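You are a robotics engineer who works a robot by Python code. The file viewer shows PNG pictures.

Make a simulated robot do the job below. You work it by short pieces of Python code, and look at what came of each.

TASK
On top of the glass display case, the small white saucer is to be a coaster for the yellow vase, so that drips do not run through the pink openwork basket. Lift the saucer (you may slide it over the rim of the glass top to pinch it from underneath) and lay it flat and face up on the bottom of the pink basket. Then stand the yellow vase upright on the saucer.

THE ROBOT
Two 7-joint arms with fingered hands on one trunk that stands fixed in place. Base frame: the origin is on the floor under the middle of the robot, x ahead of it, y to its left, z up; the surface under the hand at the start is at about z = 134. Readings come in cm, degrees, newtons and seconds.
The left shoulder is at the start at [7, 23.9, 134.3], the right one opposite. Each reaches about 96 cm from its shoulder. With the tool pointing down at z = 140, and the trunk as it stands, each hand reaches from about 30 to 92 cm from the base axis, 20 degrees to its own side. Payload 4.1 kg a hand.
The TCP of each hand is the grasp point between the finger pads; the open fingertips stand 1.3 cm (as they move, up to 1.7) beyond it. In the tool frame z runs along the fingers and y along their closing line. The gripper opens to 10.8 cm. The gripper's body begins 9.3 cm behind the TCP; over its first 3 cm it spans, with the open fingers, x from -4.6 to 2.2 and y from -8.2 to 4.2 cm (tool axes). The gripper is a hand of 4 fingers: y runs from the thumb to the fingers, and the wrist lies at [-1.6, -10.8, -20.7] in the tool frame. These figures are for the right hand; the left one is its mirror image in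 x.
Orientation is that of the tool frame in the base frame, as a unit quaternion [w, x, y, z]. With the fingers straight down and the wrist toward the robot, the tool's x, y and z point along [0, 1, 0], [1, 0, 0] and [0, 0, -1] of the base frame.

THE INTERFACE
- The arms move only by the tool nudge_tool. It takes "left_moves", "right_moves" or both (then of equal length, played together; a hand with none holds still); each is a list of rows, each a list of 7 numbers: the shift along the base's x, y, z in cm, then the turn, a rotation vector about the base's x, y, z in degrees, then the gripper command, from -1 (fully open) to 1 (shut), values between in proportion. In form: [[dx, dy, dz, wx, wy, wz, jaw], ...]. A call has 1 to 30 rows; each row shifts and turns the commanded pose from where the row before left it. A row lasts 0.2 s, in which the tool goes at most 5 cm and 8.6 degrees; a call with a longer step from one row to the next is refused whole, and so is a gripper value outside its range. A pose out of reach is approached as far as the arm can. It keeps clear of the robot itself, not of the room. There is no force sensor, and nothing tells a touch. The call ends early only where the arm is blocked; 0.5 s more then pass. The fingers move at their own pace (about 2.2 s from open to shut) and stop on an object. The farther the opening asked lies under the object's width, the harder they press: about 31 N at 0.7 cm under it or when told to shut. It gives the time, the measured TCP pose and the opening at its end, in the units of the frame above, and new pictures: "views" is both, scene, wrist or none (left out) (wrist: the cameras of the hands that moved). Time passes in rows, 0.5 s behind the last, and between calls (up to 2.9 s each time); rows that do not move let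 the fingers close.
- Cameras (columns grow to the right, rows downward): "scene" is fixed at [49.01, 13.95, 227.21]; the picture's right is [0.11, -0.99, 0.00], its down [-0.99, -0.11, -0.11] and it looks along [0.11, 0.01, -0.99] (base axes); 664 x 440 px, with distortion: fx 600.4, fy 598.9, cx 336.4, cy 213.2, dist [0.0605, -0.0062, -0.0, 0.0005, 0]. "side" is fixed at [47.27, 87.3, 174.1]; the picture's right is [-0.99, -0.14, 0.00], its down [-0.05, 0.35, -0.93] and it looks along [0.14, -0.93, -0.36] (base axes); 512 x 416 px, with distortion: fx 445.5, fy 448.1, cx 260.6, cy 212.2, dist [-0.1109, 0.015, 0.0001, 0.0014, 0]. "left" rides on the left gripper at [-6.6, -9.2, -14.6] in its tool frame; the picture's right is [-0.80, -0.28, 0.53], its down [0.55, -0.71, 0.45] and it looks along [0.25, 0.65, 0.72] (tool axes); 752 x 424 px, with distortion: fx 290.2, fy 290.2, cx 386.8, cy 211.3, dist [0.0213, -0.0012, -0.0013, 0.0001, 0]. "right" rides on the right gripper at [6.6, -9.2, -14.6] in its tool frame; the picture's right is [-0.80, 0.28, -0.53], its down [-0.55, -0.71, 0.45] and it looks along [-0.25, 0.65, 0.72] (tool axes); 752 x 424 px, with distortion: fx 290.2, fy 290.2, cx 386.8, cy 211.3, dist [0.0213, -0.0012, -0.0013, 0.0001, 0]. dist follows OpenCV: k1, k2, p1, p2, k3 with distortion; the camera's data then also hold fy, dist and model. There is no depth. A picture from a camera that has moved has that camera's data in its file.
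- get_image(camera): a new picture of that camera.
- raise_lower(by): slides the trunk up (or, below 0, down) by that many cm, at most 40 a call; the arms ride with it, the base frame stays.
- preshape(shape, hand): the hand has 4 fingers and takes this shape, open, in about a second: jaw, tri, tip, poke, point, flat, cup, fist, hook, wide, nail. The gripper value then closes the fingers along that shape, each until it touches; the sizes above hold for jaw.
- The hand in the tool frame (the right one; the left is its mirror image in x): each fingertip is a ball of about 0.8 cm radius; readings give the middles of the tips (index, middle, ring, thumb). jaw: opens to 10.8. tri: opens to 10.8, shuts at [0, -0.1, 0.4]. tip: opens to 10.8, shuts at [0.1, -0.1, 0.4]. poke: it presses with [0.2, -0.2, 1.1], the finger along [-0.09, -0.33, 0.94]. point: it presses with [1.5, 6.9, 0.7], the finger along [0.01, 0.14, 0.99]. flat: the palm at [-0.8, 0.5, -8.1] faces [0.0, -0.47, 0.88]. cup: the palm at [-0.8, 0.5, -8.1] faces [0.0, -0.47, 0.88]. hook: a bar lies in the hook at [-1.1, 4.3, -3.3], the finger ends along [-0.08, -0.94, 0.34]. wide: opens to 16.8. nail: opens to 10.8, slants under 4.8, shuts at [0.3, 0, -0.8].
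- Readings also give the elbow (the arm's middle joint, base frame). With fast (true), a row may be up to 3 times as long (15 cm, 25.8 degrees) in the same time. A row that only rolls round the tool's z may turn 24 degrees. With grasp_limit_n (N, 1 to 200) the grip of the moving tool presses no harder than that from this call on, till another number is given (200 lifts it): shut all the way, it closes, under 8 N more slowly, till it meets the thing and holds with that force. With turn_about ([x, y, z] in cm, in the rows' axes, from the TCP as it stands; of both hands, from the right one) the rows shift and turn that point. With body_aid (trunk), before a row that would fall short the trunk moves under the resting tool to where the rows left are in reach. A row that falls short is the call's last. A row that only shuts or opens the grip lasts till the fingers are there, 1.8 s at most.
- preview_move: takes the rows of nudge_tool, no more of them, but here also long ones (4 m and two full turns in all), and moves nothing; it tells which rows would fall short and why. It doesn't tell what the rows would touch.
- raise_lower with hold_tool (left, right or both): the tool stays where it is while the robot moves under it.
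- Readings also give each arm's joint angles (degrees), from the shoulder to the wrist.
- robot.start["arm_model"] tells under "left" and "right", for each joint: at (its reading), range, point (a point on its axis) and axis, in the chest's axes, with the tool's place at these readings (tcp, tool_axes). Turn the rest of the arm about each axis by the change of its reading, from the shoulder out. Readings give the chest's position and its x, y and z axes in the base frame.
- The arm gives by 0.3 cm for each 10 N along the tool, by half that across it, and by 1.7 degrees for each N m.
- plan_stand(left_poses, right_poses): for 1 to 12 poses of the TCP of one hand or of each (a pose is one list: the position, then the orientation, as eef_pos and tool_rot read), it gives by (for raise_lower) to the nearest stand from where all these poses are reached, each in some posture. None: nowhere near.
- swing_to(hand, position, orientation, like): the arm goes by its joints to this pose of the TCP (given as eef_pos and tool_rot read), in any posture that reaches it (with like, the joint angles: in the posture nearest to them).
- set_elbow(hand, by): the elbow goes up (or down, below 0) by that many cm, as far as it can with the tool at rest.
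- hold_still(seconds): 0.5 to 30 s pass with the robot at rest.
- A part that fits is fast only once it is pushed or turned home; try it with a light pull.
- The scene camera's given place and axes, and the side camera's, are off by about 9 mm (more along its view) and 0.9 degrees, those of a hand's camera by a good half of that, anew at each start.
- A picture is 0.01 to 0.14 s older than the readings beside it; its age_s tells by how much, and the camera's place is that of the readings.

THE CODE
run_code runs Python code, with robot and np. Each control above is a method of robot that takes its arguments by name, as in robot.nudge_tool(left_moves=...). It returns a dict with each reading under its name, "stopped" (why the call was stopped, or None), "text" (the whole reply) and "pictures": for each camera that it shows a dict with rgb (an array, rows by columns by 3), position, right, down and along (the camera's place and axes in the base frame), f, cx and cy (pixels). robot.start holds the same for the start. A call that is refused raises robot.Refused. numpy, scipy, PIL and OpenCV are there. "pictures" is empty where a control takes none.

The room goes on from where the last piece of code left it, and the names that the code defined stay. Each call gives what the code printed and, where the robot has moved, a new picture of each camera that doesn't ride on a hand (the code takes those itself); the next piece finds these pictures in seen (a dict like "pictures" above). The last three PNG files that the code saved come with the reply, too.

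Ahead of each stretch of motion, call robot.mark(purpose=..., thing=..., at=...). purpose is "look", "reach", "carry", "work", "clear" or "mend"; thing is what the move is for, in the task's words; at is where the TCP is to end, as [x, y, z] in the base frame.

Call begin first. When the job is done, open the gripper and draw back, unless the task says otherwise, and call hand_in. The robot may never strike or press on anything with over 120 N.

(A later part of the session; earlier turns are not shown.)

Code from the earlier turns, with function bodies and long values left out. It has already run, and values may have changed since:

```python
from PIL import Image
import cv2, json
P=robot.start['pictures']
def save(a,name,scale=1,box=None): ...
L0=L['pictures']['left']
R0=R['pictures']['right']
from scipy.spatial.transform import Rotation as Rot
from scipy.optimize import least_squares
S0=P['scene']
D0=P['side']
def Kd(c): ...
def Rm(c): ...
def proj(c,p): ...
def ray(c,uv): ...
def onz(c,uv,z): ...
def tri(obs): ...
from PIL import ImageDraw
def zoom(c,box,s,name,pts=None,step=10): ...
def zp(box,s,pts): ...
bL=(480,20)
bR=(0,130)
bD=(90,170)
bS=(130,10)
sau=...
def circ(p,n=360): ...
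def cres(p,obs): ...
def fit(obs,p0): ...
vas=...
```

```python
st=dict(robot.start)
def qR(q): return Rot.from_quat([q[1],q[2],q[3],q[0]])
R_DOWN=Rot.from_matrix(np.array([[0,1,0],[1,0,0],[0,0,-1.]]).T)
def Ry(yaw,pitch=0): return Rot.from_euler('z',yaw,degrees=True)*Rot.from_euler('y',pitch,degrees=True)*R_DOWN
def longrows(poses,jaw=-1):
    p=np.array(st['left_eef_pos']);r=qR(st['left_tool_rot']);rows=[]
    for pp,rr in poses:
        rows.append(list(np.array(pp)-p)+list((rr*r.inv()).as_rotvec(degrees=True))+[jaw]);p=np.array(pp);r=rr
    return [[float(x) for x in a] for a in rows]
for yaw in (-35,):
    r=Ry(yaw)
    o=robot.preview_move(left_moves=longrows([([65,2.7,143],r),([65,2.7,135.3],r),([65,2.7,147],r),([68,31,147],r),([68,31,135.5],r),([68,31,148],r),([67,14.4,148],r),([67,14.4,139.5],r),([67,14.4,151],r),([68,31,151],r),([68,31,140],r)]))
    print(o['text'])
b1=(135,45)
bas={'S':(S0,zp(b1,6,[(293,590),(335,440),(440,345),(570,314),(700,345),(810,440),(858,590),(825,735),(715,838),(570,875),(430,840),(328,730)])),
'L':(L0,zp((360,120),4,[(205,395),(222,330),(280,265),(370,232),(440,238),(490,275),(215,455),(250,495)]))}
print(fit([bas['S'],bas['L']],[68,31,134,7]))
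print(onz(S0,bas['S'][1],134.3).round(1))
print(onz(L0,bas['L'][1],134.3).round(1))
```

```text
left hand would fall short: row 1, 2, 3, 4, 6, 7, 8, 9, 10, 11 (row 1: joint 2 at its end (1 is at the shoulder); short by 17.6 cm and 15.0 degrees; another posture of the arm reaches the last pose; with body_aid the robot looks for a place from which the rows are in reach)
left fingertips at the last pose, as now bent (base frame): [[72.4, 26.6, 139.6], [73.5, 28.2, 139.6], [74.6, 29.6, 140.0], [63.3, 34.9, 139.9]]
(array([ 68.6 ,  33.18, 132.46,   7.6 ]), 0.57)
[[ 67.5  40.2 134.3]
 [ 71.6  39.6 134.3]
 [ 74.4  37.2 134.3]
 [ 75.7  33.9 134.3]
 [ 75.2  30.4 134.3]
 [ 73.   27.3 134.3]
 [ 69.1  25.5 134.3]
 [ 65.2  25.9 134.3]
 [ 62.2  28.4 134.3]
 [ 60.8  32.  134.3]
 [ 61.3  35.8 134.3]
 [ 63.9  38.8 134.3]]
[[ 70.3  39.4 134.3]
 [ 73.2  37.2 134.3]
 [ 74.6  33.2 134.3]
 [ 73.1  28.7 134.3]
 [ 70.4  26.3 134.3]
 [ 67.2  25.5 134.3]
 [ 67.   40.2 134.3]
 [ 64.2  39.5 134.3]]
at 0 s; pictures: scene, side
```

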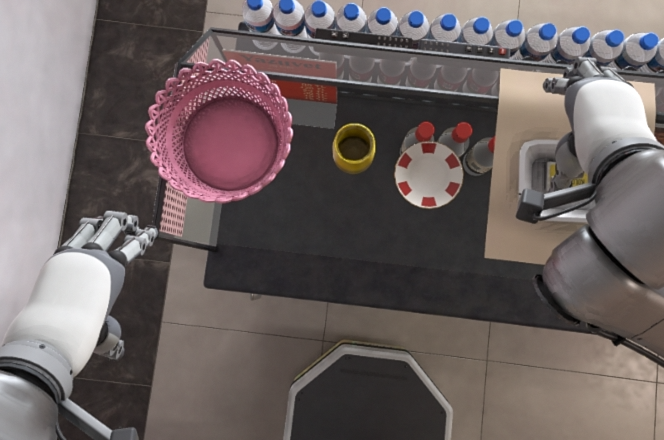

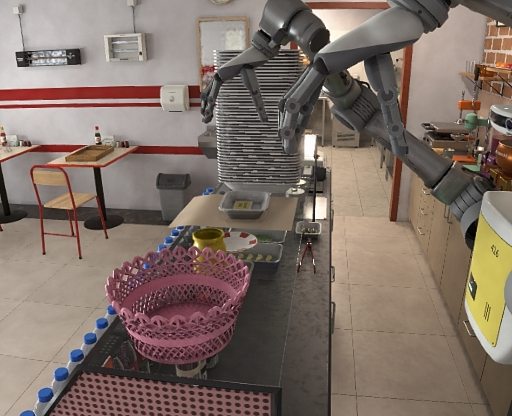

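```python
AM=robot.start['arm_model']
CH=np.array(st['chest position']);CA=np.array(st['chest axes']).T
def fk(hand,q,full=False):
    m=AM[hand];R=np.eye(3);t=np.zeros(3);pts=[]
    for i in range(7):
        a=np.array(m['axis'][i]);a/=np.linalg.norm(a);p=np.array(m['point'][i])
        pts.append(CH+CA@(R@p+t))
        Ri=Rot.from_rotvec(a*np.radians(q[i]-m['at'][i])).as_matrix()
        t=R@(p-Ri@p)+t;R=R@Ri
    pos=CH+CA@(R@np.array(m['tcp'])+t);rot=Rot.from_matrix(CA@R@np.array(m['tool_axes']).T)
    return (pos,rot,np.array(pts)) if full else (pos,rot)
def ik(hand,p,r,q0,w=0.003):
    m=AM[hand];lo,hi=np.array(m['range']).T
    def f(q):
        a,b=fk(hand,q);return np.r_[a-p,(b*r.inv()).as_rotvec()*30,w*(q-q0)]
    s=least_squares(f,np.clip(q0,lo+1.01,hi-1.01),bounds=(lo+1,hi-1));return s.x,np.linalg.norm(s.fun[:6])
print(fk('left',AM['left']['at'])[0],fk('right',AM['right']['at'])[0])
qL=np.array(AM['left']['at']);qRr=np.array(AM['right']['at'])
np.set_printoptions(suppress=True,precision=2,linewidth=150)
for yaw in (-60,-35,0,20):
    for q0 in (qL,np.array([100,50,-50,80,80,-90,50.])):
        q,e=ik('left',np.array([65,2.7,143]),Ry(yaw),q0);print('L',yaw,q.round(0),round(e,2),fk('left',q,1)[2][3].round(0))
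def longrows(poses,hand='left',jaw=-1):
    p=np.array(st[hand+'_eef_pos']);r=qR(st[hand+'_tool_rot']);rows=[]
    for pp,rr in poses:
        rows.append(list(np.array(pp)-p)+list((rr*r.inv()).as_rotvec(degrees=True))+[jaw]);p=np.array(pp);r=rr
    return [[float(x) for x in a] for a in rows]
for yaw in (0,30,50):
    r=Ry(yaw)
    o=robot.preview_move(right_moves=longrows([([65,2.7,143],r),([65,2.7,135.3],r),([65,2.7,147],r),([68,32.7,147],r),([68,32.7,135.5],r),([68,32.7,148],r),([67,14.4,148],r),([67,14.4,139.5],r),([67,14.4,151],r),([68,32.7,151],r),([68,32.7,140],r)],'right'))
    print(yaw,o['text'])
for yaw in (0,-30,30):
    r=Ry(yaw)
    o=robot.preview_move(left_moves=longrows([([67,14.4,148],r),([67,14.4,139.5],r),([67,14.4,151],r),([68,32.7,151],r),([68,32.7,140],r)],'left'))
    print(yaw,o['text'])
```

```text
[ 44.732592  34.899836 163.515981] [ 66.526942  -7.815694 159.631066]
L -60 [-64. 146.  95. 107. 116. -46.   6.] 10.67 [ 29.  47. 155.]
L -60 [ 92.  43. -42.  92.  94. -86.  12.] 0.0 [ 44.  36. 145.]
L -35 [-61. 146.  91. 112.  97. -48.  41.] 10.17 [ 28.  46. 156.]
L -35 [ 96.  46. -50.  99.  83. -86.  41.] 0.0 [ 44.  37. 147.]
L 0 [-58. 146.  89. 117.  84. -61.  80.] 12.49 [ 28.  46. 157.]
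L 0 [ 101.   42.  -57.  101.   74. -101.   77.] 0.0 [ 44.  34. 149.]
L 20 [-57. 146.  89. 119.  84. -71.  98.] 14.94 [ 27.  46. 157.]
L 20 [ 105.   38.  -61.   98.   74. -111.   94.] 0.0 [ 44.  31. 151.]
0 right hand would fall short: row 4, 5, 6, 7, 10, 11 (row 4: the arm would meet the robot's body; short by 9.2 cm and 0.0 degrees; no clear posture reaches the last pose from here; it does with the tool turned by [21.0, -21.0, 0.0] degrees about the base axes; with body_aid the robot looks for a place from which the rows are in reach)
right fingertips at the last pose, as now bent (base frame): [[73.9, 33.4, 139.6], [74.0, 31.5, 139.6], [74.0, 29.7, 140.0], [61.7, 31.8, 139.8]]
30 right hand would fall short: row 4, 5, 6, 7, 10, 11 (row 4: the arm would meet the robot's body; short by 6.0 cm and 0.0 degrees; no clear posture reaches the last pose from here; it does with the tool turned by [29.0, -8.0, 0.0] degrees about the base axes; with body_aid the robot looks for a place from which the rows are in reach)
right fingertips at the last pose, as now bent (base frame): [[72.6, 36.3, 139.6], [73.7, 34.7, 139.6], [74.6, 33.2, 140.0], [62.9, 28.9, 139.8]]
50 right hand would fall short: row 4, 5, 6, 7, 10, 11 (row 4: the arm is stretched; short by 6.3 cm and 0.0 degrees; no clear posture reaches the last pose from here; it does with the tool turned by [30.0, 3.0, 0.0] degrees about the base axes; with body_aid the robot looks for a place from which the rows are in reach)
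right fingertips at the last pose, as now bent (base frame): [[71.0, 37.7, 139.6], [72.6, 36.6, 139.6], [73.9, 35.4, 140.0], [64.4, 27.4, 139.8]]
0 left hand would fall short: row 1, 2, 3, 4 (row 1: joint 2 at its end (1 is at the shoulder); short by 12.2 cm and 0.0 degrees; another posture of the arm reaches the last pose; with body_aid the robot looks for a place from which the rows are in reach)
left fingertips at the last pose, as now bent (base frame): [[74.0, 31.6, 139.6], [74.0, 33.5, 139.6], [74.1, 35.3, 140.0], [61.8, 33.3, 139.9]]
-30 left hand would fall short: row 1, 2, 3, 4 (row 1: joint 2 at its end (1 is at the shoulder); short by 10.1 cm and 9.0 degrees; another posture of the arm reaches the last pose; with body_aid the robot looks for a place from which the rows are in reach)
left fingertips at the last pose, as now bent (base frame): [[72.7, 28.7, 139.6], [73.7, 30.4, 139.6], [74.7, 31.9, 140.0], [63.0, 36.2, 139.9]]
30 left hand would fall short: row 1, 2, 3, 4, 5 (row 1: joint 2 at its end (1 is at the shoulder); short by 15.2 cm and 14.0 degrees; another posture of the arm reaches the last pose; with body_aid the robot looks for a place from which the rows are in reach)
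left fingertips at the last pose, as now bent (base frame): [[73.7, 34.8, 139.6], [72.7, 36.5, 139.6], [71.9, 38.1, 140.0], [62.3, 30.1, 139.9]]
at 0 s; pictures: scene, side
```

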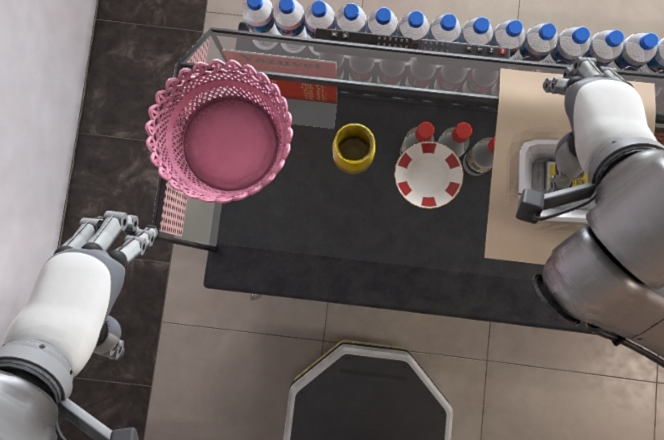

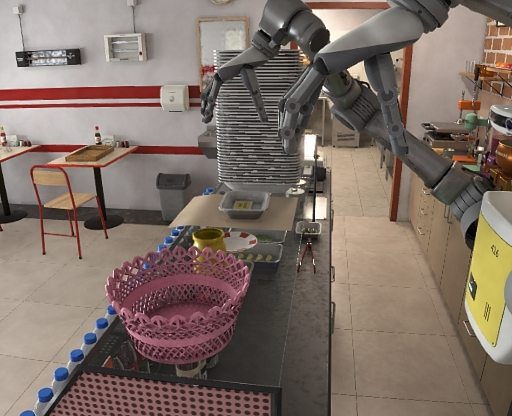

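```python
for tgt,yaw in (([63,5,149],-35),([62,7,152],-35)):
  for q0 in ([100,50,-50,80,80,-90,50.],[90,65,-35,95,95,-90,40.]):
    q1,e=ik('left',np.array(tgt),Ry(yaw),np.array(q0));print(q1.round(0),e)
    for s in np.linspace(0,1,9):
        p,r,pts=fk('left',qL+(q1-qL)*s,True)
        print('  ',p.round(0),'z',r.as_matrix()[:,2].round(2),'elbow',pts[3].round(0),'wrist',pts[5].round(0))
q=np.array([96,46,-50,99,83,-86,41.])
for p in ([65,2.7,135.3],[65,2.7,147],[68,32.7,147],[68,32.7,135.5],[67,14.4,139.5],[68,32.7,151]):
    q,e=ik('left',np.array(p),Ry(-35),q);print(p,q.round(0),round(e,2),fk('left',q,1)[2][3].round(0))
```

```text
[100.  48. -46.  97.  89. -91.  39.] 0.0003689685899420131
   [ 45.  35. 164.] z [ 0. -0. -1.] elbow [  9.  48. 164.] wrist [ 34.  37. 184.]
   [ 44.  44. 163.] z [ 0.09 -0.14 -0.99] elbow [  7.  54. 159.] wrist [ 31.  47. 182.]
   [ 45.  50. 159.] z [ 0.12 -0.27 -0.95] elbow [  8.  58. 153.] wrist [ 31.  55. 177.]
   [ 49.  51. 154.] z [ 0.11 -0.38 -0.92] elbow [ 12.  60. 147.] wrist [ 35.  59. 172.]
   [ 54.  48. 150.] z [ 0.05 -0.44 -0.89] elbow [ 18.  60. 143.] wrist [ 42.  58. 167.]
   [ 60.  40. 148.] z [-0.02 -0.44 -0.9 ] elbow [ 26.  58. 141.] wrist [ 49.  52. 165.]
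   [ 63.  30. 147.] z [-0.08 -0.36 -0.93] elbow [ 33.  53. 142.] wrist [ 55.  42. 166.]
   [ 65.  17. 148.] z [-0.08 -0.21 -0.98] elbow [ 39.  46. 145.] wrist [ 57.  28. 168.]
   [ 63.   5. 149.] z [-0.  0. -1.] elbow [ 42.  38. 150.] wrist [ 55.  13. 170.]
[ 99.  47. -45.  97.  88. -93.  39.] 0.00043276771691850397
   [ 45.  35. 164.] z [ 0. -0. -1.] elbow [  9.  48. 164.] wrist [ 34.  37. 184.]
   [ 44.  44. 163.] z [ 0.09 -0.14 -0.99] elbow [  7.  54. 159.] wrist [ 31.  47. 182.]
   [ 45.  50. 159.] z [ 0.12 -0.27 -0.95] elbow [  8.  58. 152.] wrist [ 31.  55. 177.]
   [ 49.  51. 154.] z [ 0.11 -0.38 -0.92] elbow [ 12.  60. 147.] wrist [ 35.  59. 172.]
   [ 54.  48. 150.] z [ 0.05 -0.44 -0.9 ] elbow [ 18.  60. 143.] wrist [ 42.  58. 167.]
   [ 59.  41. 148.] z [-0.02 -0.44 -0.9 ] elbow [ 26.  58. 141.] wrist [ 49.  52. 165.]
   [ 63.  30. 147.] z [-0.08 -0.36 -0.93] elbow [ 33.  53. 142.] wrist [ 55.  42. 166.]
   [ 65.  17. 148.] z [-0.08 -0.21 -0.98] elbow [ 39.  46. 145.] wrist [ 57.  28. 168.]
   [ 63.   5. 149.] z [ 0. -0. -1.] elbow [ 43.  37. 150.] wrist [ 55.  13. 170.]
[102.  50. -45.  96.  92. -94.  37.] 0.0003794253795834815
   [ 45.  35. 164.] z [ 0. -0. -1.] elbow [  9.  48. 164.] wrist [ 34.  37. 184.]
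   [ 43.  44. 163.] z [ 0.09 -0.14 -0.99] elbow [  7.  54. 159.] wrist [ 31.  47. 182.]
   [ 44.  49. 160.] z [ 0.13 -0.27 -0.95] elbow [  8.  58. 153.] wrist [ 31.  55. 178.]
   [ 48.  51. 155.] z [ 0.11 -0.38 -0.92] elbow [ 12.  60. 147.] wrist [ 35.  59. 173.]
   [ 53.  48. 152.] z [ 0.06 -0.44 -0.89] elbow [ 18.  60. 143.] wrist [ 41.  59. 169.]
   [ 58.  41. 150.] z [-0.01 -0.44 -0.9 ] elbow [ 25.  58. 142.] wrist [ 48.  53. 167.]
   [ 62.  31. 150.] z [-0.07 -0.36 -0.93] elbow [ 32.  53. 143.] wrist [ 54.  43. 168.]
   [ 63.  19. 151.] z [-0.08 -0.21 -0.98] elbow [ 38.  47. 146.] wrist [ 56.  30. 170.]
   [ 62.   7. 152.] z [-0.  0. -1.] elbow [ 41.  38. 151.] wrist [ 54.  15. 173.]
[102.  49. -43.  96.  91. -95.  37.] 0.0004805502363889124
   [ 45.  35. 164.] z [ 0. -0. -1.] elbow [  9.  48. 164.] wrist [ 34.  37. 184.]
   [ 43.  44. 163.] z [ 0.09 -0.14 -0.99] elbow [  7.  54. 159.] wrist [ 31.  47. 182.]
   [ 44.  49. 160.] z [ 0.12 -0.27 -0.96] elbow [  8.  58. 153.] wrist [ 31.  55. 178.]
   [ 48.  51. 155.] z [ 0.11 -0.38 -0.92] elbow [ 12.  60. 147.] wrist [ 35.  59. 173.]
   [ 53.  48. 152.] z [ 0.06 -0.44 -0.9 ] elbow [ 18.  60. 143.] wrist [ 41.  59. 169.]
   [ 58.  41. 150.] z [-0.02 -0.44 -0.9 ] elbow [ 25.  58. 142.] wrist [ 48.  53. 167.]
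   [ 62.  31. 149.] z [-0.07 -0.36 -0.93] elbow [ 33.  53. 143.] wrist [ 54.  43. 168.]
   [ 63.  19. 151.] z [-0.08 -0.21 -0.98] elbow [ 38.  46. 146.] wrist [ 56.  30. 170.]
   [ 62.   7. 152.] z [ 0. -0. -1.] elbow [ 42.  38. 151.] wrist [ 54.  15. 173.]
[65, 2.7, 135.3] [ 88.  47. -53. 107.  77. -82.  44.] 0.0 [ 44.  39. 142.]
[65, 2.7, 147] [100.  45. -49.  95.  86. -89.  39.] 0.0 [ 43.  36. 149.]
[68, 32.7, 147] [ 88.  68. -39.  84.  96. -92.   6.] 0.0 [ 35.  50. 146.]
[68, 32.7, 135.5] [ 73.  72. -39.  97.  93. -80.   8.] 0.0 [ 32.  54. 141.]
[67, 14.4, 139.5] [ 86.  57. -45. 102.  85. -84.  30.] 0.0 [ 40.  45. 143.]
[68, 32.7, 151] [ 93.  65. -38.  78.  95. -96.   4.] 0.0 [ 36.  48. 148.]
at 0 s; pictures: none, as the robot has not moved
```

```python
def quat(r):
    x,y,z,w=r.as_quat();return [float(w),float(x),float(y),float(z)]
def upd(o):
    st.update({k:v for k,v in o.items() if k not in('pictures','text')})
    print('stopped',o['stopped'],'t',o['t'],'pos',o['left_eef_pos'],'rot',o['left_tool_rot'],'open',o['left_opening'])
    print(' tips',o['left_fingertips'],'q',o['left_joint angles'],'elbow',o['left_elbow'],'chest',o['chest position'])
YAW=-35
tgt=np.array([63,5.5,154.])
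q1,e=ik('left',tgt,Ry(YAW),np.array([100,55,-43,95,92,-93,38.]));print(q1)
robot.mark(purpose='reach',thing='small white saucer',at=[65,2.7,135.4])
o=robot.preshape(shape='wide',hand='left');upd(o)
o=robot.swing_to(hand='left',position=tgt.tolist(),orientation=quat(Ry(YAW)),like=q1.tolist());upd(o);print(o['text'])
def snap():
    d={k:robot.get_image(camera=k)['pictures'][k] for k in('left','right','scene','side')};d['st']=dict(st);return d
V1=snap()
save(V1['left']['rgb'],'l.png',1.8);save(V1['right']['rgb'],'r.png',1.6)
```

```text
[105.53  47.02 -45.59  89.63  91.29 -94.68  35.35]
stopped None t 0.9 pos [45.32, 35.05, 163.12] rot [0.0, 0.706, 0.708, -0.001] open 16.47
 tips [[-0.89, 9.1, -1.94], [0.99, 8.92, -1.73], [2.83, 8.82, -1.9], [0.91, -9.05, -1.57]] q [1.7, 137.1, 46.5, 93.6, 126.3, -88.1, 35.5] elbow [8.81, 48.4, 163.98] chest [0.47, 0.09, 134.46]
stopped None t 5.9 pos [63.05, 5.48, 154.07] rot [0.0, 0.887, 0.461, -0.002] open 16.73
 tips [[-0.93, 9.17, -1.88], [0.95, 9.22, -1.93], [2.77, 9.17, -2.35], [0.91, -9.05, -1.57]] q [115.1, 53.1, -61.7, 90.2, 101.5, -83.7, 34.7] elbow [38.07, 37.66, 157.78] chest [0.69, -0.11, 134.32]
t: 5.9
left_eef_pos: [63.05, 5.48, 154.07]
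left_tool_rot: [0.0, 0.887, 0.461, -0.002]
left_opening: 16.73
left_shape: wide
left_fingertips: [[-0.93, 9.17, -1.88], [0.95, 9.22, -1.93], [2.77, 9.17, -2.35], [0.91, -9.05, -1.57]]
left_joint angles: [115.1, 53.1, -61.7, 90.2, 101.5, -83.7, 34.7]
left_elbow: [38.07, 37.66, 157.78]
right_eef_pos: [66.92, -7.73, 159.27]
right_tool_rot: [-0.001, 0.706, 0.708, -0.002]
right_opening: 10.75
right_shape: jaw
right_fingertips: [[0.94, 6.06, 0.37], [-0.99, 6.21, 0.42], [-2.78, 6.16, 0.05], [-0.76, -6.1, 0.16]]
right_joint angles: [117.9, 43.1, -58.2, 75.7, 83.1, -103.7, 57.3]
right_elbow: [39.94, -31.27, 159.19]
trunk travel left (down, up): [-85.0, 9.0]
chest position: [0.69, -0.11, 134.32]
chest axes: [[1.0, -0.0001, -0.0045], [0.0001, 1.0, -0.0001], [0.0045, 0.0001, 1.0]]
at 6 s; pictures: scene, side, l.png, r.png
```

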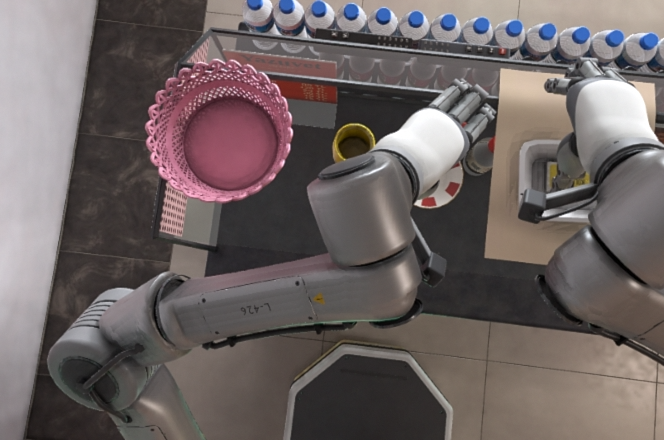

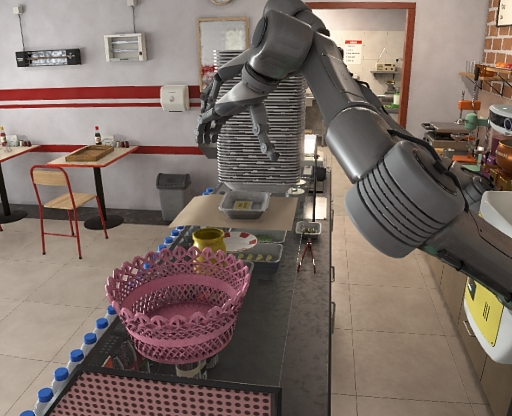

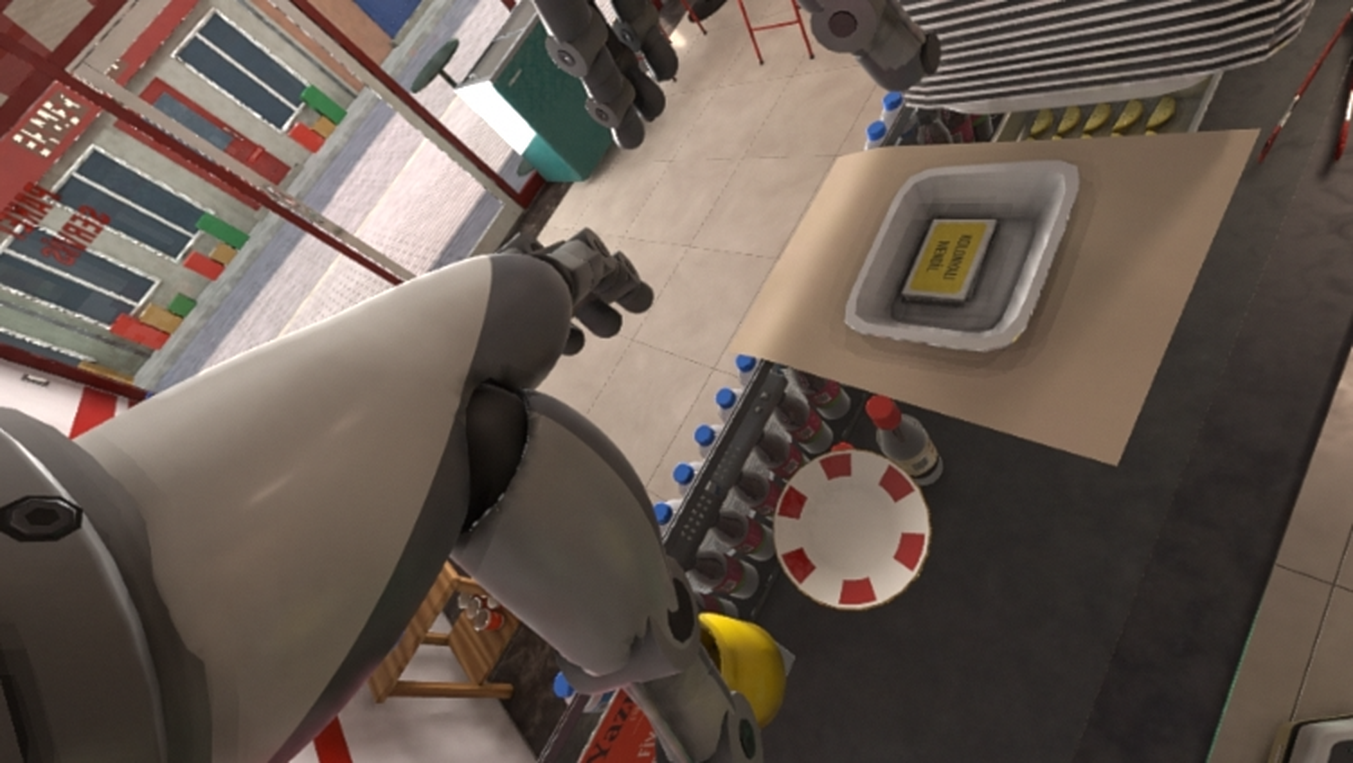

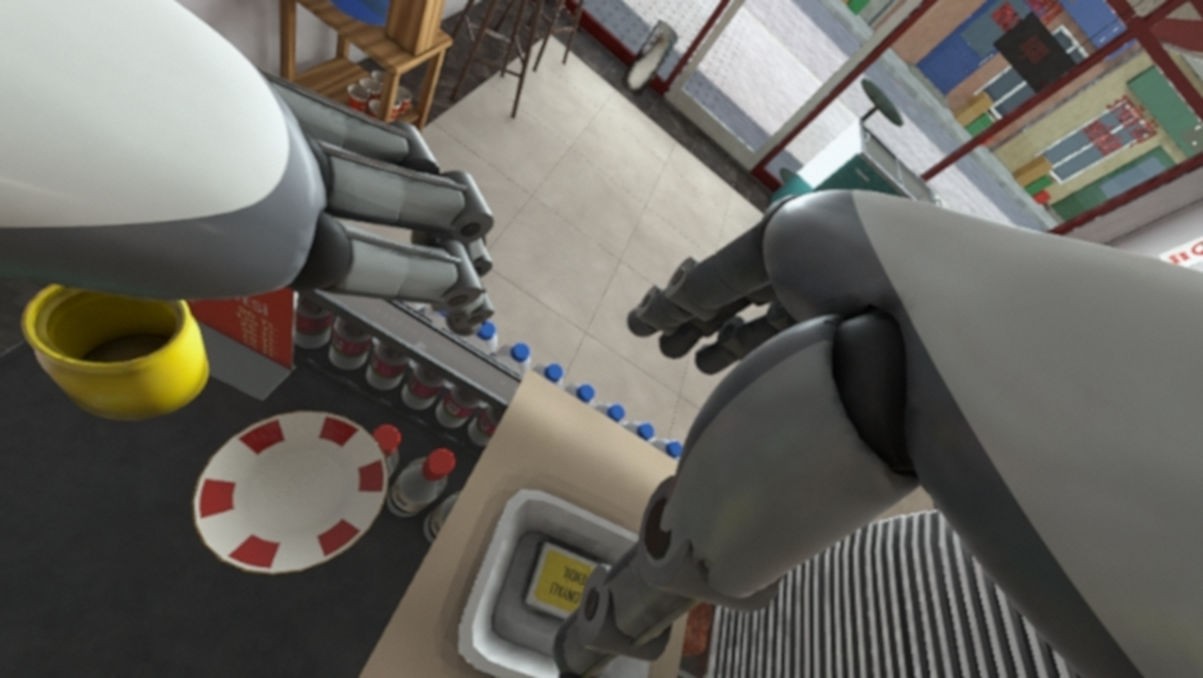

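```python
L1=V1['left'];R1=V1['right'];S1=V1['scene'];D1=V1['side']
zoom(L1,(395,180,645,360),5,'a.png')
zoom(L1,(280,0,720,190),3,'l.png')
zoom(L0,(560,0,752,100),5,'r.png')
```

```text
at 6 s; pictures: a.png, l.png, r.png
```

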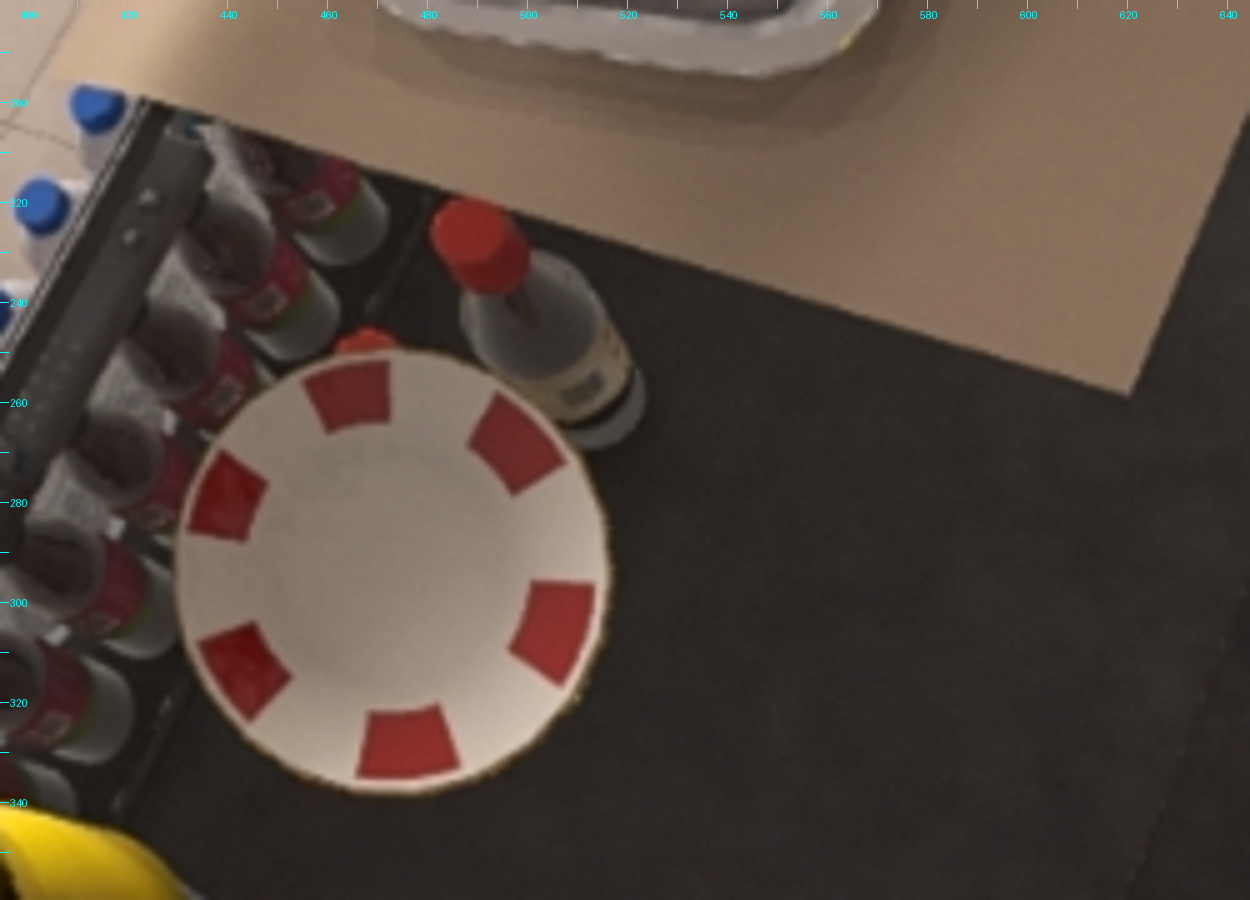

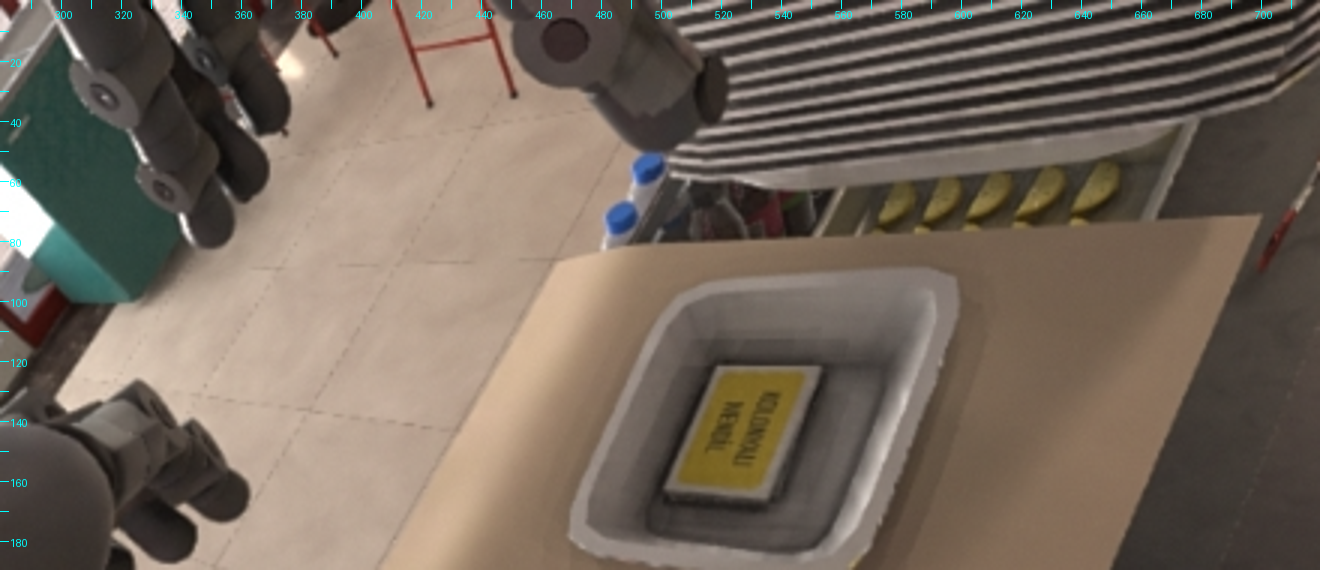

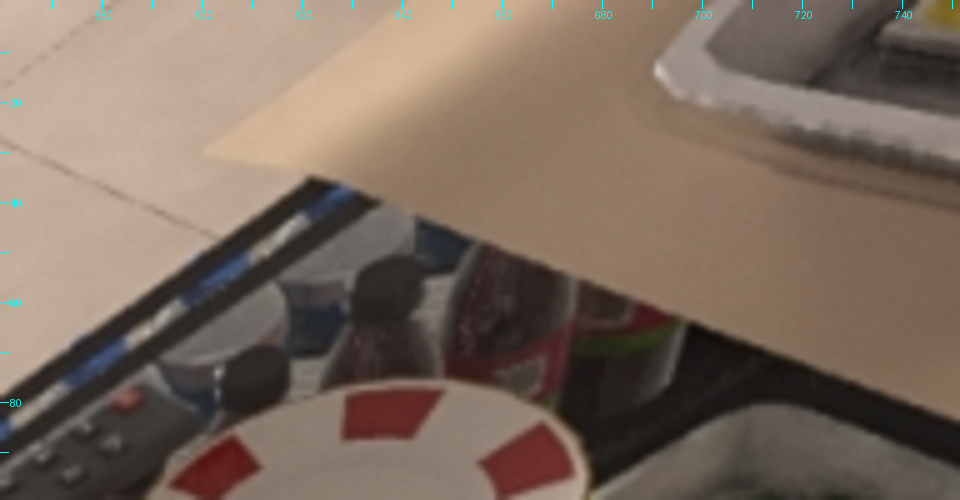

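```python
b11=(395,180);b12=(280,0);bS2=(320,110);bS3=(470,40)
cams={'L0':(L0,0),'L1':(L1,0),'R0':(R0,1),'S':(S0,2),'D':(D0,3)}
def corr(c,e):
    R=Rm(c);U,_,Vt=np.linalg.svd(R);R=U@Vt
    n=dict(c);n['position']=np.array(c['position'])+e[:3]@R
    R2=Rot.from_rotvec(e[3:],degrees=True).as_matrix()@R
    n['right'],n['down'],n['along']=R2;return n
def z1(b,s,x,y): return zp(b,s,[(x,y)])[0]
PT={
'paperFL':{'S':z1(bS3,5,152,142),'R0':z1(bR,4,1325,405),'L0':z1((560,0),5,201,154),'D':z1(bD,5,390,287),'L1':z1(b11,5,55,78)},
'paperNL':{'S':z1(bS3,5,72,1088),'D':z1(bD,5,1008,303),'L1':z1(b11,5,1131,396)},
'paperNR':{'D':z1(bD,5,1041,137),'L1':z1(b12,3,1261,214)},
'paperFR':{'S':z1(bS3,5,923,215),'L1':z1(b12,3,555,262)},
'sign':{'S':z1(bS2,8,112,152),'R0':z1(bR,4,660,485),'L0':z1(bL,5,200,990)},
'cap1':{'S':z1(bS2,8,852,153),'R0':z1(bR,4,972,575),'L0':z1(bL,5,517,630)},
'cap2':{'S':z1(bS2,8,1153,160),'R0':z1(bR,4,1107,636)},
'corner':{'D':z1(bD,5,958,1092),'L0':z1((360,120),4,305,797)},
'post':{'S':z1(b1,6,490,1235),'L0':z1((360,120),4,598,920)},
'redbtn':{'S':z1(bS3,5,162,55),'L0':z1(bL,5,526,298)},
}
MO={'S':zp(bS2,8,[(810,268),(930,268),(1060,345),(1118,445),(1118,592),(1060,695),(932,765),(810,763),(685,686),(624,587),(625,442),(686,342)]),
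'L1':zp(b11,5,[(303,381),(390,360),(498,392),(567,462),(595,584),(561,687),(461,768),(356,777),(250,722),(198,641),(188,533),(222,449)]),
'R0':zp(bR,4,[(603,582),(702,534),(822,527),(901,559),(957,635),(962,714),(905,812),(818,876),(682,906),(578,876),(509,781),(520,682)]),
'L0':zp(bL,5,[(568,384),(638,335),(745,291),(845,288),(943,322),(975,374),(937,457),(857,515),(731,553),(635,548),(551,507),(534,455)])}
MI={'S':zp(bS2,8,[(822,348),(912,349),(1001,398),(1044,471),(1043,575),(1001,644),(913,697),(825,695),(736,642),(693,569),(695,468),(736,396)]),
'L1':zp(b11,5,[(328,434),(390,423),(467,444),(514,496),(531,580),(509,649),(440,705),(369,712),(291,677),(255,621),(246,542),(269,484)]),
'R0':zp(bR,4,[(650,621),(717,585),(804,579),(860,601),(902,657),(903,714),(862,784),(799,828),(705,843),(637,822),(591,757),(595,692)]),
'L0':zp(bL,5,[(612,404),(662,367),(742,339),(812,338),(878,362),(898,401),(872,458),(820,494),(730,522),(661,521),(606,492),(592,455)])}
SR={'L0':sau['L'][1],'R0':sau['R'][1],'S':zp(bS2,8,[(593,515),(675,330),(870,250),(1065,328),(1150,520),(1068,712),(870,792),(675,712)]),'D':sau['D'][1],
'L1':zp(b11,5,[(173,575),(235,415),(395,347),(545,412),(612,575),(548,730),(395,797),(240,735)])}
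VR={'L0':vas['L'][1],'R0':vas['R'][1],'S':zp(bS2,8,[(112,268),(160,152),(277,102),(395,150),(444,268),(395,385),(277,432),(160,385)]),'D':vas['D'][1]}
BB={'S':bas['S'][1],'L0':bas['L'][1]}
def tips(s,h): return np.array(s[h+'_eef_pos'])+qR(s[h+'_tool_rot']).apply(np.array(s[h+'_fingertips']))
tR0=tips(robot.start,'right');tR1=tips(V1['st'],'right');tL1=tips(V1['st'],'left');tL0=tips(robot.start,'left')
KN=[('R0',tR0[0],z1((340,100),4,247,403)),('R0',tR0[1],z1((340,100),4,327,458)),('R0',tR0[2],z1((340,100),4,416,498)),
('L1',tR1[0],z1(b12,3,209,223)),('L1',tL1[0],z1(b12,3,222,494)),('L1',tL1[1],z1(b12,3,169,535)),
('D',tL0[2],z1((180,0),5,553,735))]
names=list(PT)
def marks(cx,cy,z,r,ph,hw):
    a=np.radians(ph+np.repeat(np.arange(6)*60,2)+np.tile([-hw,hw],6))
    return np.c_[cx+r*np.cos(a),cy+r*np.sin(a),np.full(12,z)]
def unpack(x):
    C={k:corr(c,x[6*i:6*i+6]) for k,(c,i) in cams.items()}
    return C,x[24:28],x[28:34],x[34:38],x[38:42],x[42:].reshape(-1,3)
def res(x,verbose=False):
    C,s,m,v,b,pts=unpack(x);out={}
    out['prior']=np.r_[x[:12]/np.tile([.3]*3+[.3]*3,2),x[12:24]/np.tile([.5,.5,.8]+[.52]*3,2)]
    for n,p in zip(names,pts):
        out[n]=np.concatenate([(proj(C[k],p)[0]-uv)/0.8 for k,uv in PT[n].items()])
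    for nm,M,zz,rr in(('mo',MO,m[0],m[1]),('mi',MI,m[2],m[3])):
        W=marks(s[0],s[1],zz,rr,m[4],m[5])
        for k,uv in M.items():
            pr=proj(C[k],W);d=uv[:,None]-pr[None];j=np.linalg.norm(d,axis=2).argmin(1)
            out[nm+k]=(uv-pr[j]).ravel()/1.0
    out['sr']=cres(s,[(C[k],uv) for k,uv in SR.items()])/1.0
    out['vr']=cres(v,[(C[k],uv) for k,uv in VR.items()])/1.2
    out['bb']=cres(b,[(C[k],uv) for k,uv in BB.items()])/1.2
    out['kn']=np.concatenate([(proj(C[k],p)[0]-uv)/1.5 for k,p,uv in KN])
    if verbose:
        for k,a in out.items(): print(k,round(float(np.sqrt(np.mean(a**2))),2),a.round(1) if len(a)<25 and k[0]!='m' else '')
    return np.concatenate(list(out.values()))
x0=np.r_[np.zeros(24),65,2.7,135.6,5.2,135.4,4.9,134.8,3.3,-6,11,67,14.4,142.3,3,68,32.7,134.3,7.4,np.concatenate([tri([(cams[k][0],uv) for k,uv in PT[n].items()])[0] for n in names])]
sol=least_squares(res,x0,loss='soft_l1',f_scale=2);X=sol.x;res(X,True)
sd=np.sqrt(np.diag(np.linalg.inv(sol.jac.T@sol.jac)))
C,s_,m_,v_,b_,pts=unpack(X)
print(X[:24].reshape(4,6));print('saucer',s_,sd[24:28],m_);print('vase',v_,sd[34:38]);print('basket',b_,sd[38:42])
for n,p,e in zip(names,pts,sd[42:].reshape(-1,3)):print(n,p,e)
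```

```text
prior 1.16 [-0.9 -1.4 -0.8  0.6  1.2  0.  -0.3 -0.6  4.  -0.4  0.5 -0.8 -0.5  0.3  2.5  0.5  0.6  0.5 -0.3 -0.3  1.3 -0.3  0.2 -0.8]
paperFL 0.85 [ 0.3  1.3 -0.6  0.4  0.2 -0.1 -1.   0.8 -1.7 -0.8]
paperNL 0.12 [-0.2 -0.1  0.1  0.1  0.  -0.2]
paperNR 0.07 [-0.1 -0.   0.   0. ]
paperFR 0.48 [-0.4 -0.5  0.6 -0.3]
sign 0.48 [ 0.3 -0.5 -0.4 -0.4  0.7  0.5]
cap1 0.28 [ 0.2  0.  -0.1  0.4 -0.5 -0.2]
cap2 0.26 [-0.2  0.3  0.3 -0.1]
corner 0.54 [-0.6 -0.2  0.2  0.8]
post 0.4 [ 0.5  0.2 -0.6  0.1]
redbtn 0.09 [-0.1 -0.1  0.1  0. ]
moS 0.2 
moL1 0.2 
moR0 0.2 
moL0 0.36 
miS 0.17 
miL1 0.18 
miR0 0.23 
miL0 0.22 
sr 0.45 
vr 0.45 
bb 0.45 [ 0.8 -0.2 -0.5 -0.1  0.4  0.4  0.1 -0.8 -0.3 -0.1 -0.1  0.9 -0.2 -0.6 -0.4  0.5  0.2  0.2 -0.5 -0.1]
kn 0.33 [-0.1  0.   0.3 -0.3 -0.3  0.6 -0.4 -0.   0.3 -0.  -0.4 -0.4  0.2  0.6]
[[-0.26 -0.41 -0.24  0.18  0.37  0.01]
 [-0.09 -0.18  1.19 -0.11  0.14 -0.23]
 [-0.26  0.17  2.02  0.25  0.32  0.24]
 [-0.13 -0.15  1.06 -0.14  0.09 -0.43]]
saucer [ 65.8    2.63 135.4    5.18] [0.17 0.08 0.24 0.03] [135.44   4.84 134.99   3.43   5.75  13.5 ]
vase [ 67.81  14.28 141.87   2.94] [0.18 0.09 0.2  0.03]
basket [ 67.11  33.06 135.25   7.23] [0.26 0.15 0.4  0.07]
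paperFL [ 84.    -7.01 133.37] [0.29 0.15 0.33]
paperNL [ 54.35  -6.98 134.31] [0.14 0.15 0.4 ]
paperNR [ 54.43 -30.29 134.4 ] [0.14 0.62 0.63]
paperFR [ 84.41 -30.53 133.11] [0.36 0.37 0.52]
sign [82.74 19.44 88.91] [0.47 0.24 1.01]
cap1 [ 79.13   0.84 111.17] [0.34 0.18 0.64]
cap2 [ 79.73  -6.31 111.09] [0.7  0.34 2.14]
corner [ 51.62  43.01 134.23] [0.19 0.19 0.32]
post [51.52 42.44 89.26] [0.38 0.49 2.28]
redbtn [ 96.4  -12.24 110.61] [0.52 0.31 0.78]
at 6 s; pictures: none, as the robot has not moved
```

```python
from scipy.interpolate import CubicSpline, PchipInterpolator
from scipy.spatial.transform import Slerp
cur={'jaw':-1.0}
def plan(way,n,r_end=None,jaw=None,jspan=(0,1),start=None):
    p0=np.array(st['left_eef_pos'] if start is None else start);r0=qR(st['left_tool_rot'])
    W=np.vstack([p0]+[np.array(w,float) for w in way])
    s=np.r_[0,np.cumsum(np.linalg.norm(np.diff(W,axis=0),axis=1)+1e-6)];s/=s[-1]
    f=PchipInterpolator(s,W) if len(W)>2 else (lambda u:W[0]+np.outer(u,W[1]-W[0]))
    t=np.linspace(0,1,n+1);u=0.8*(3*t**2-2*t**3)+0.2*t
    Pp=f(u);rv=np.zeros(3) if r_end is None else (r_end*r0.inv()).as_rotvec(degrees=True)
    j0=cur['jaw'];j1=j0 if jaw is None else jaw
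    rows=[]
    for i in range(n):
        a=np.clip((t[i+1]-jspan[0])/(jspan[1]-jspan[0]),0,1)
        rows.append([float(x) for x in np.r_[Pp[i+1]-Pp[i],rv*(u[i+1]-u[i]),j0+(j1-j0)*a]])
    return rows
def go(rows,**k):
    o=robot.nudge_tool(left_moves=rows,views='none',**k);cur['jaw']=rows[-1][6];upd(o);return o
def jw(op): return 1-op/8.4
RG=Ry(YAW);xt=RG.as_matrix()[:,0];yt=RG.as_matrix()[:,1]
G=np.array([65.7,2.63,0])-0.9*xt
rows=plan([[G[0],G[1],139.5]],8,RG,jw(12.5),(0,0.5))
print(robot.preview_move(left_moves=rows)['text'])
go(rows)
V2=snap();L2=V2['left']
save(L2['rgb'],'l.png',1.8);zoom(V2['right'],(0,130,340,424),4,'r.png')
```

```text
every row is in reach
left fingertips at the last pose, as now bent (base frame): [[72.2, -4.1, 141.3], [73.3, -2.5, 141.4], [74.3, -1.1, 141.8], [58.3, 7.9, 141.0]]
stopped None t 8.0 pos [65.25, 2.01, 139.41] rot [0.0, 0.887, 0.462, 0.001] open 12.47
 tips [[-0.81, 6.06, 0.17], [1.01, 6.56, 0.0], [2.7, 7.05, -0.45], [0.68, -5.89, 0.03]] q [103.6, 51.8, -67.3, 104.2, 88.2, -71.8, 44.9] elbow [41.05, 39.13, 151.14] chest [0.72, -0.1, 134.29]
at 8 s; pictures: scene, side, l.png, r.png
```

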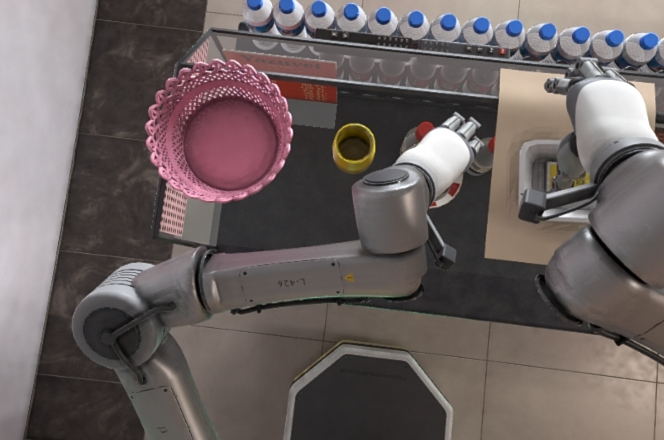

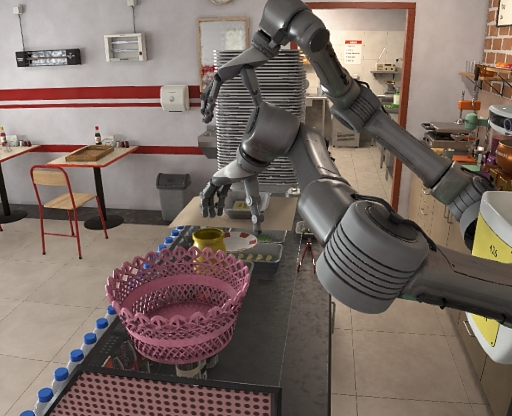

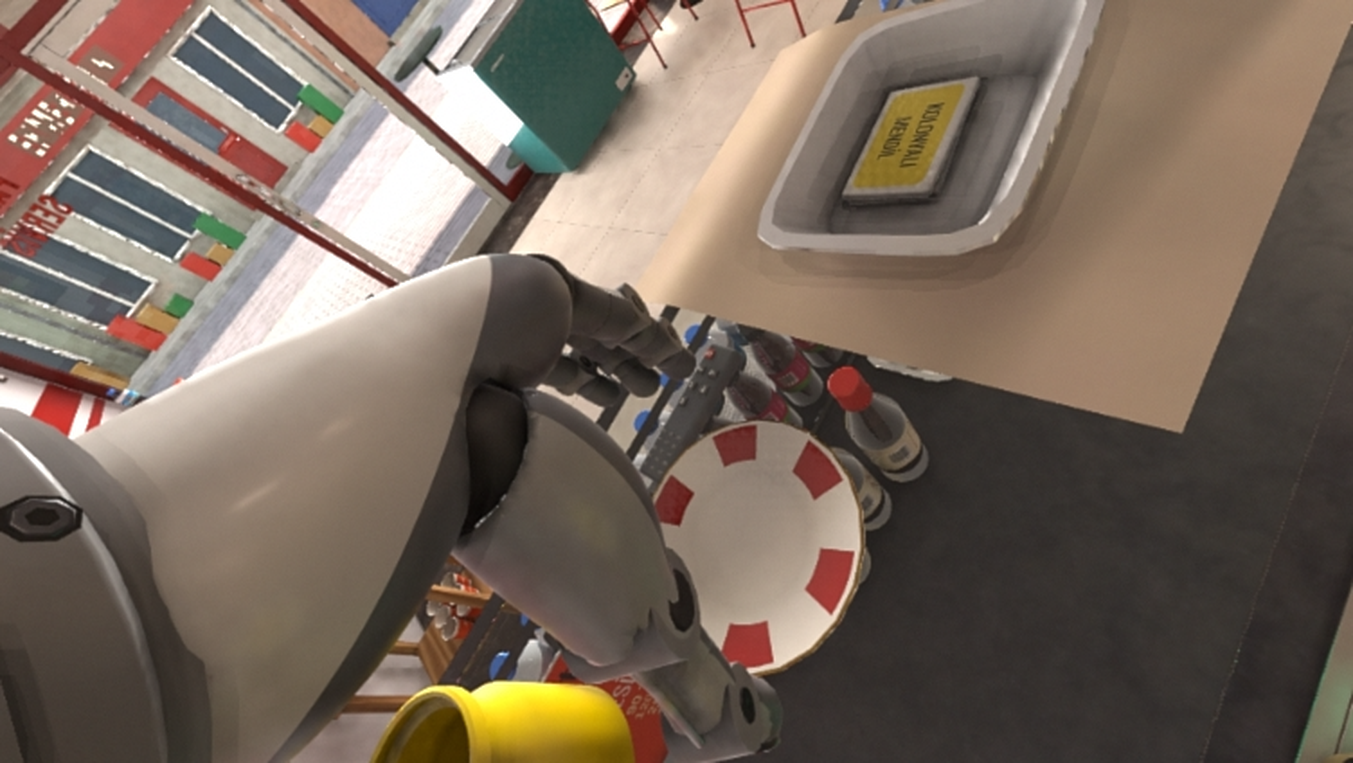

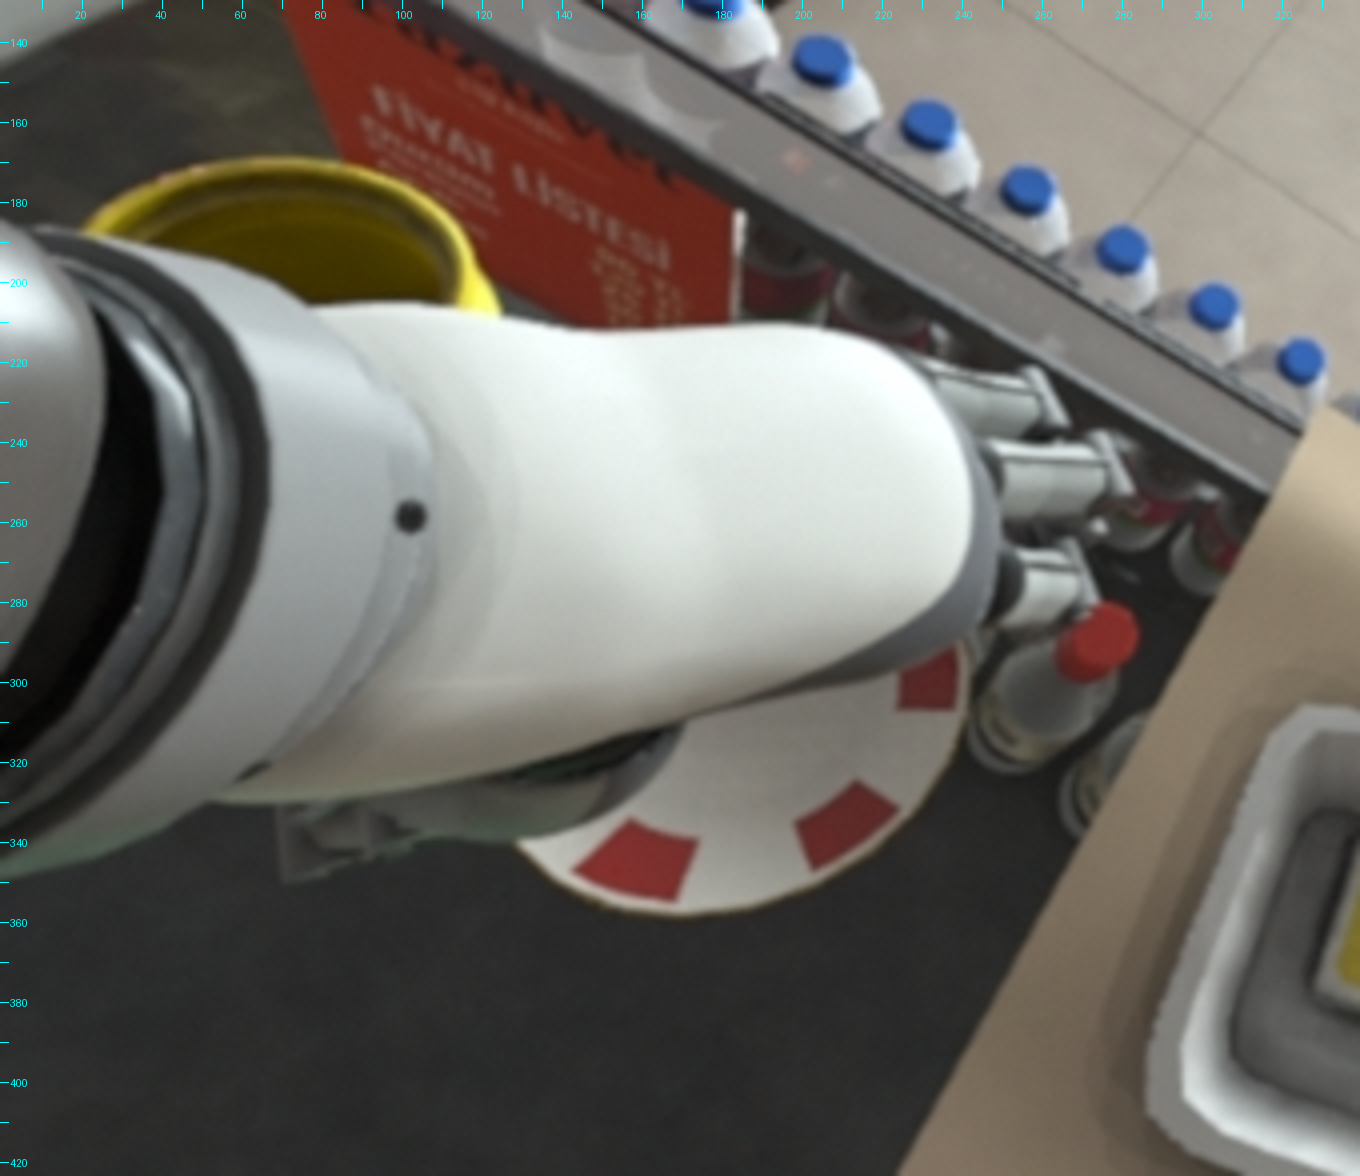

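```python
zoom(L2,(290,150,530,424),5,'a.png',np.vstack([tips(st,'left')]))
zoom(L2,(400,0,752,260),3,'l.png')
zoom(V2['side'],(180,130,320,270),8,'r.png')
```

```text
at 8 s; pictures: a.png, l.png, r.png
```

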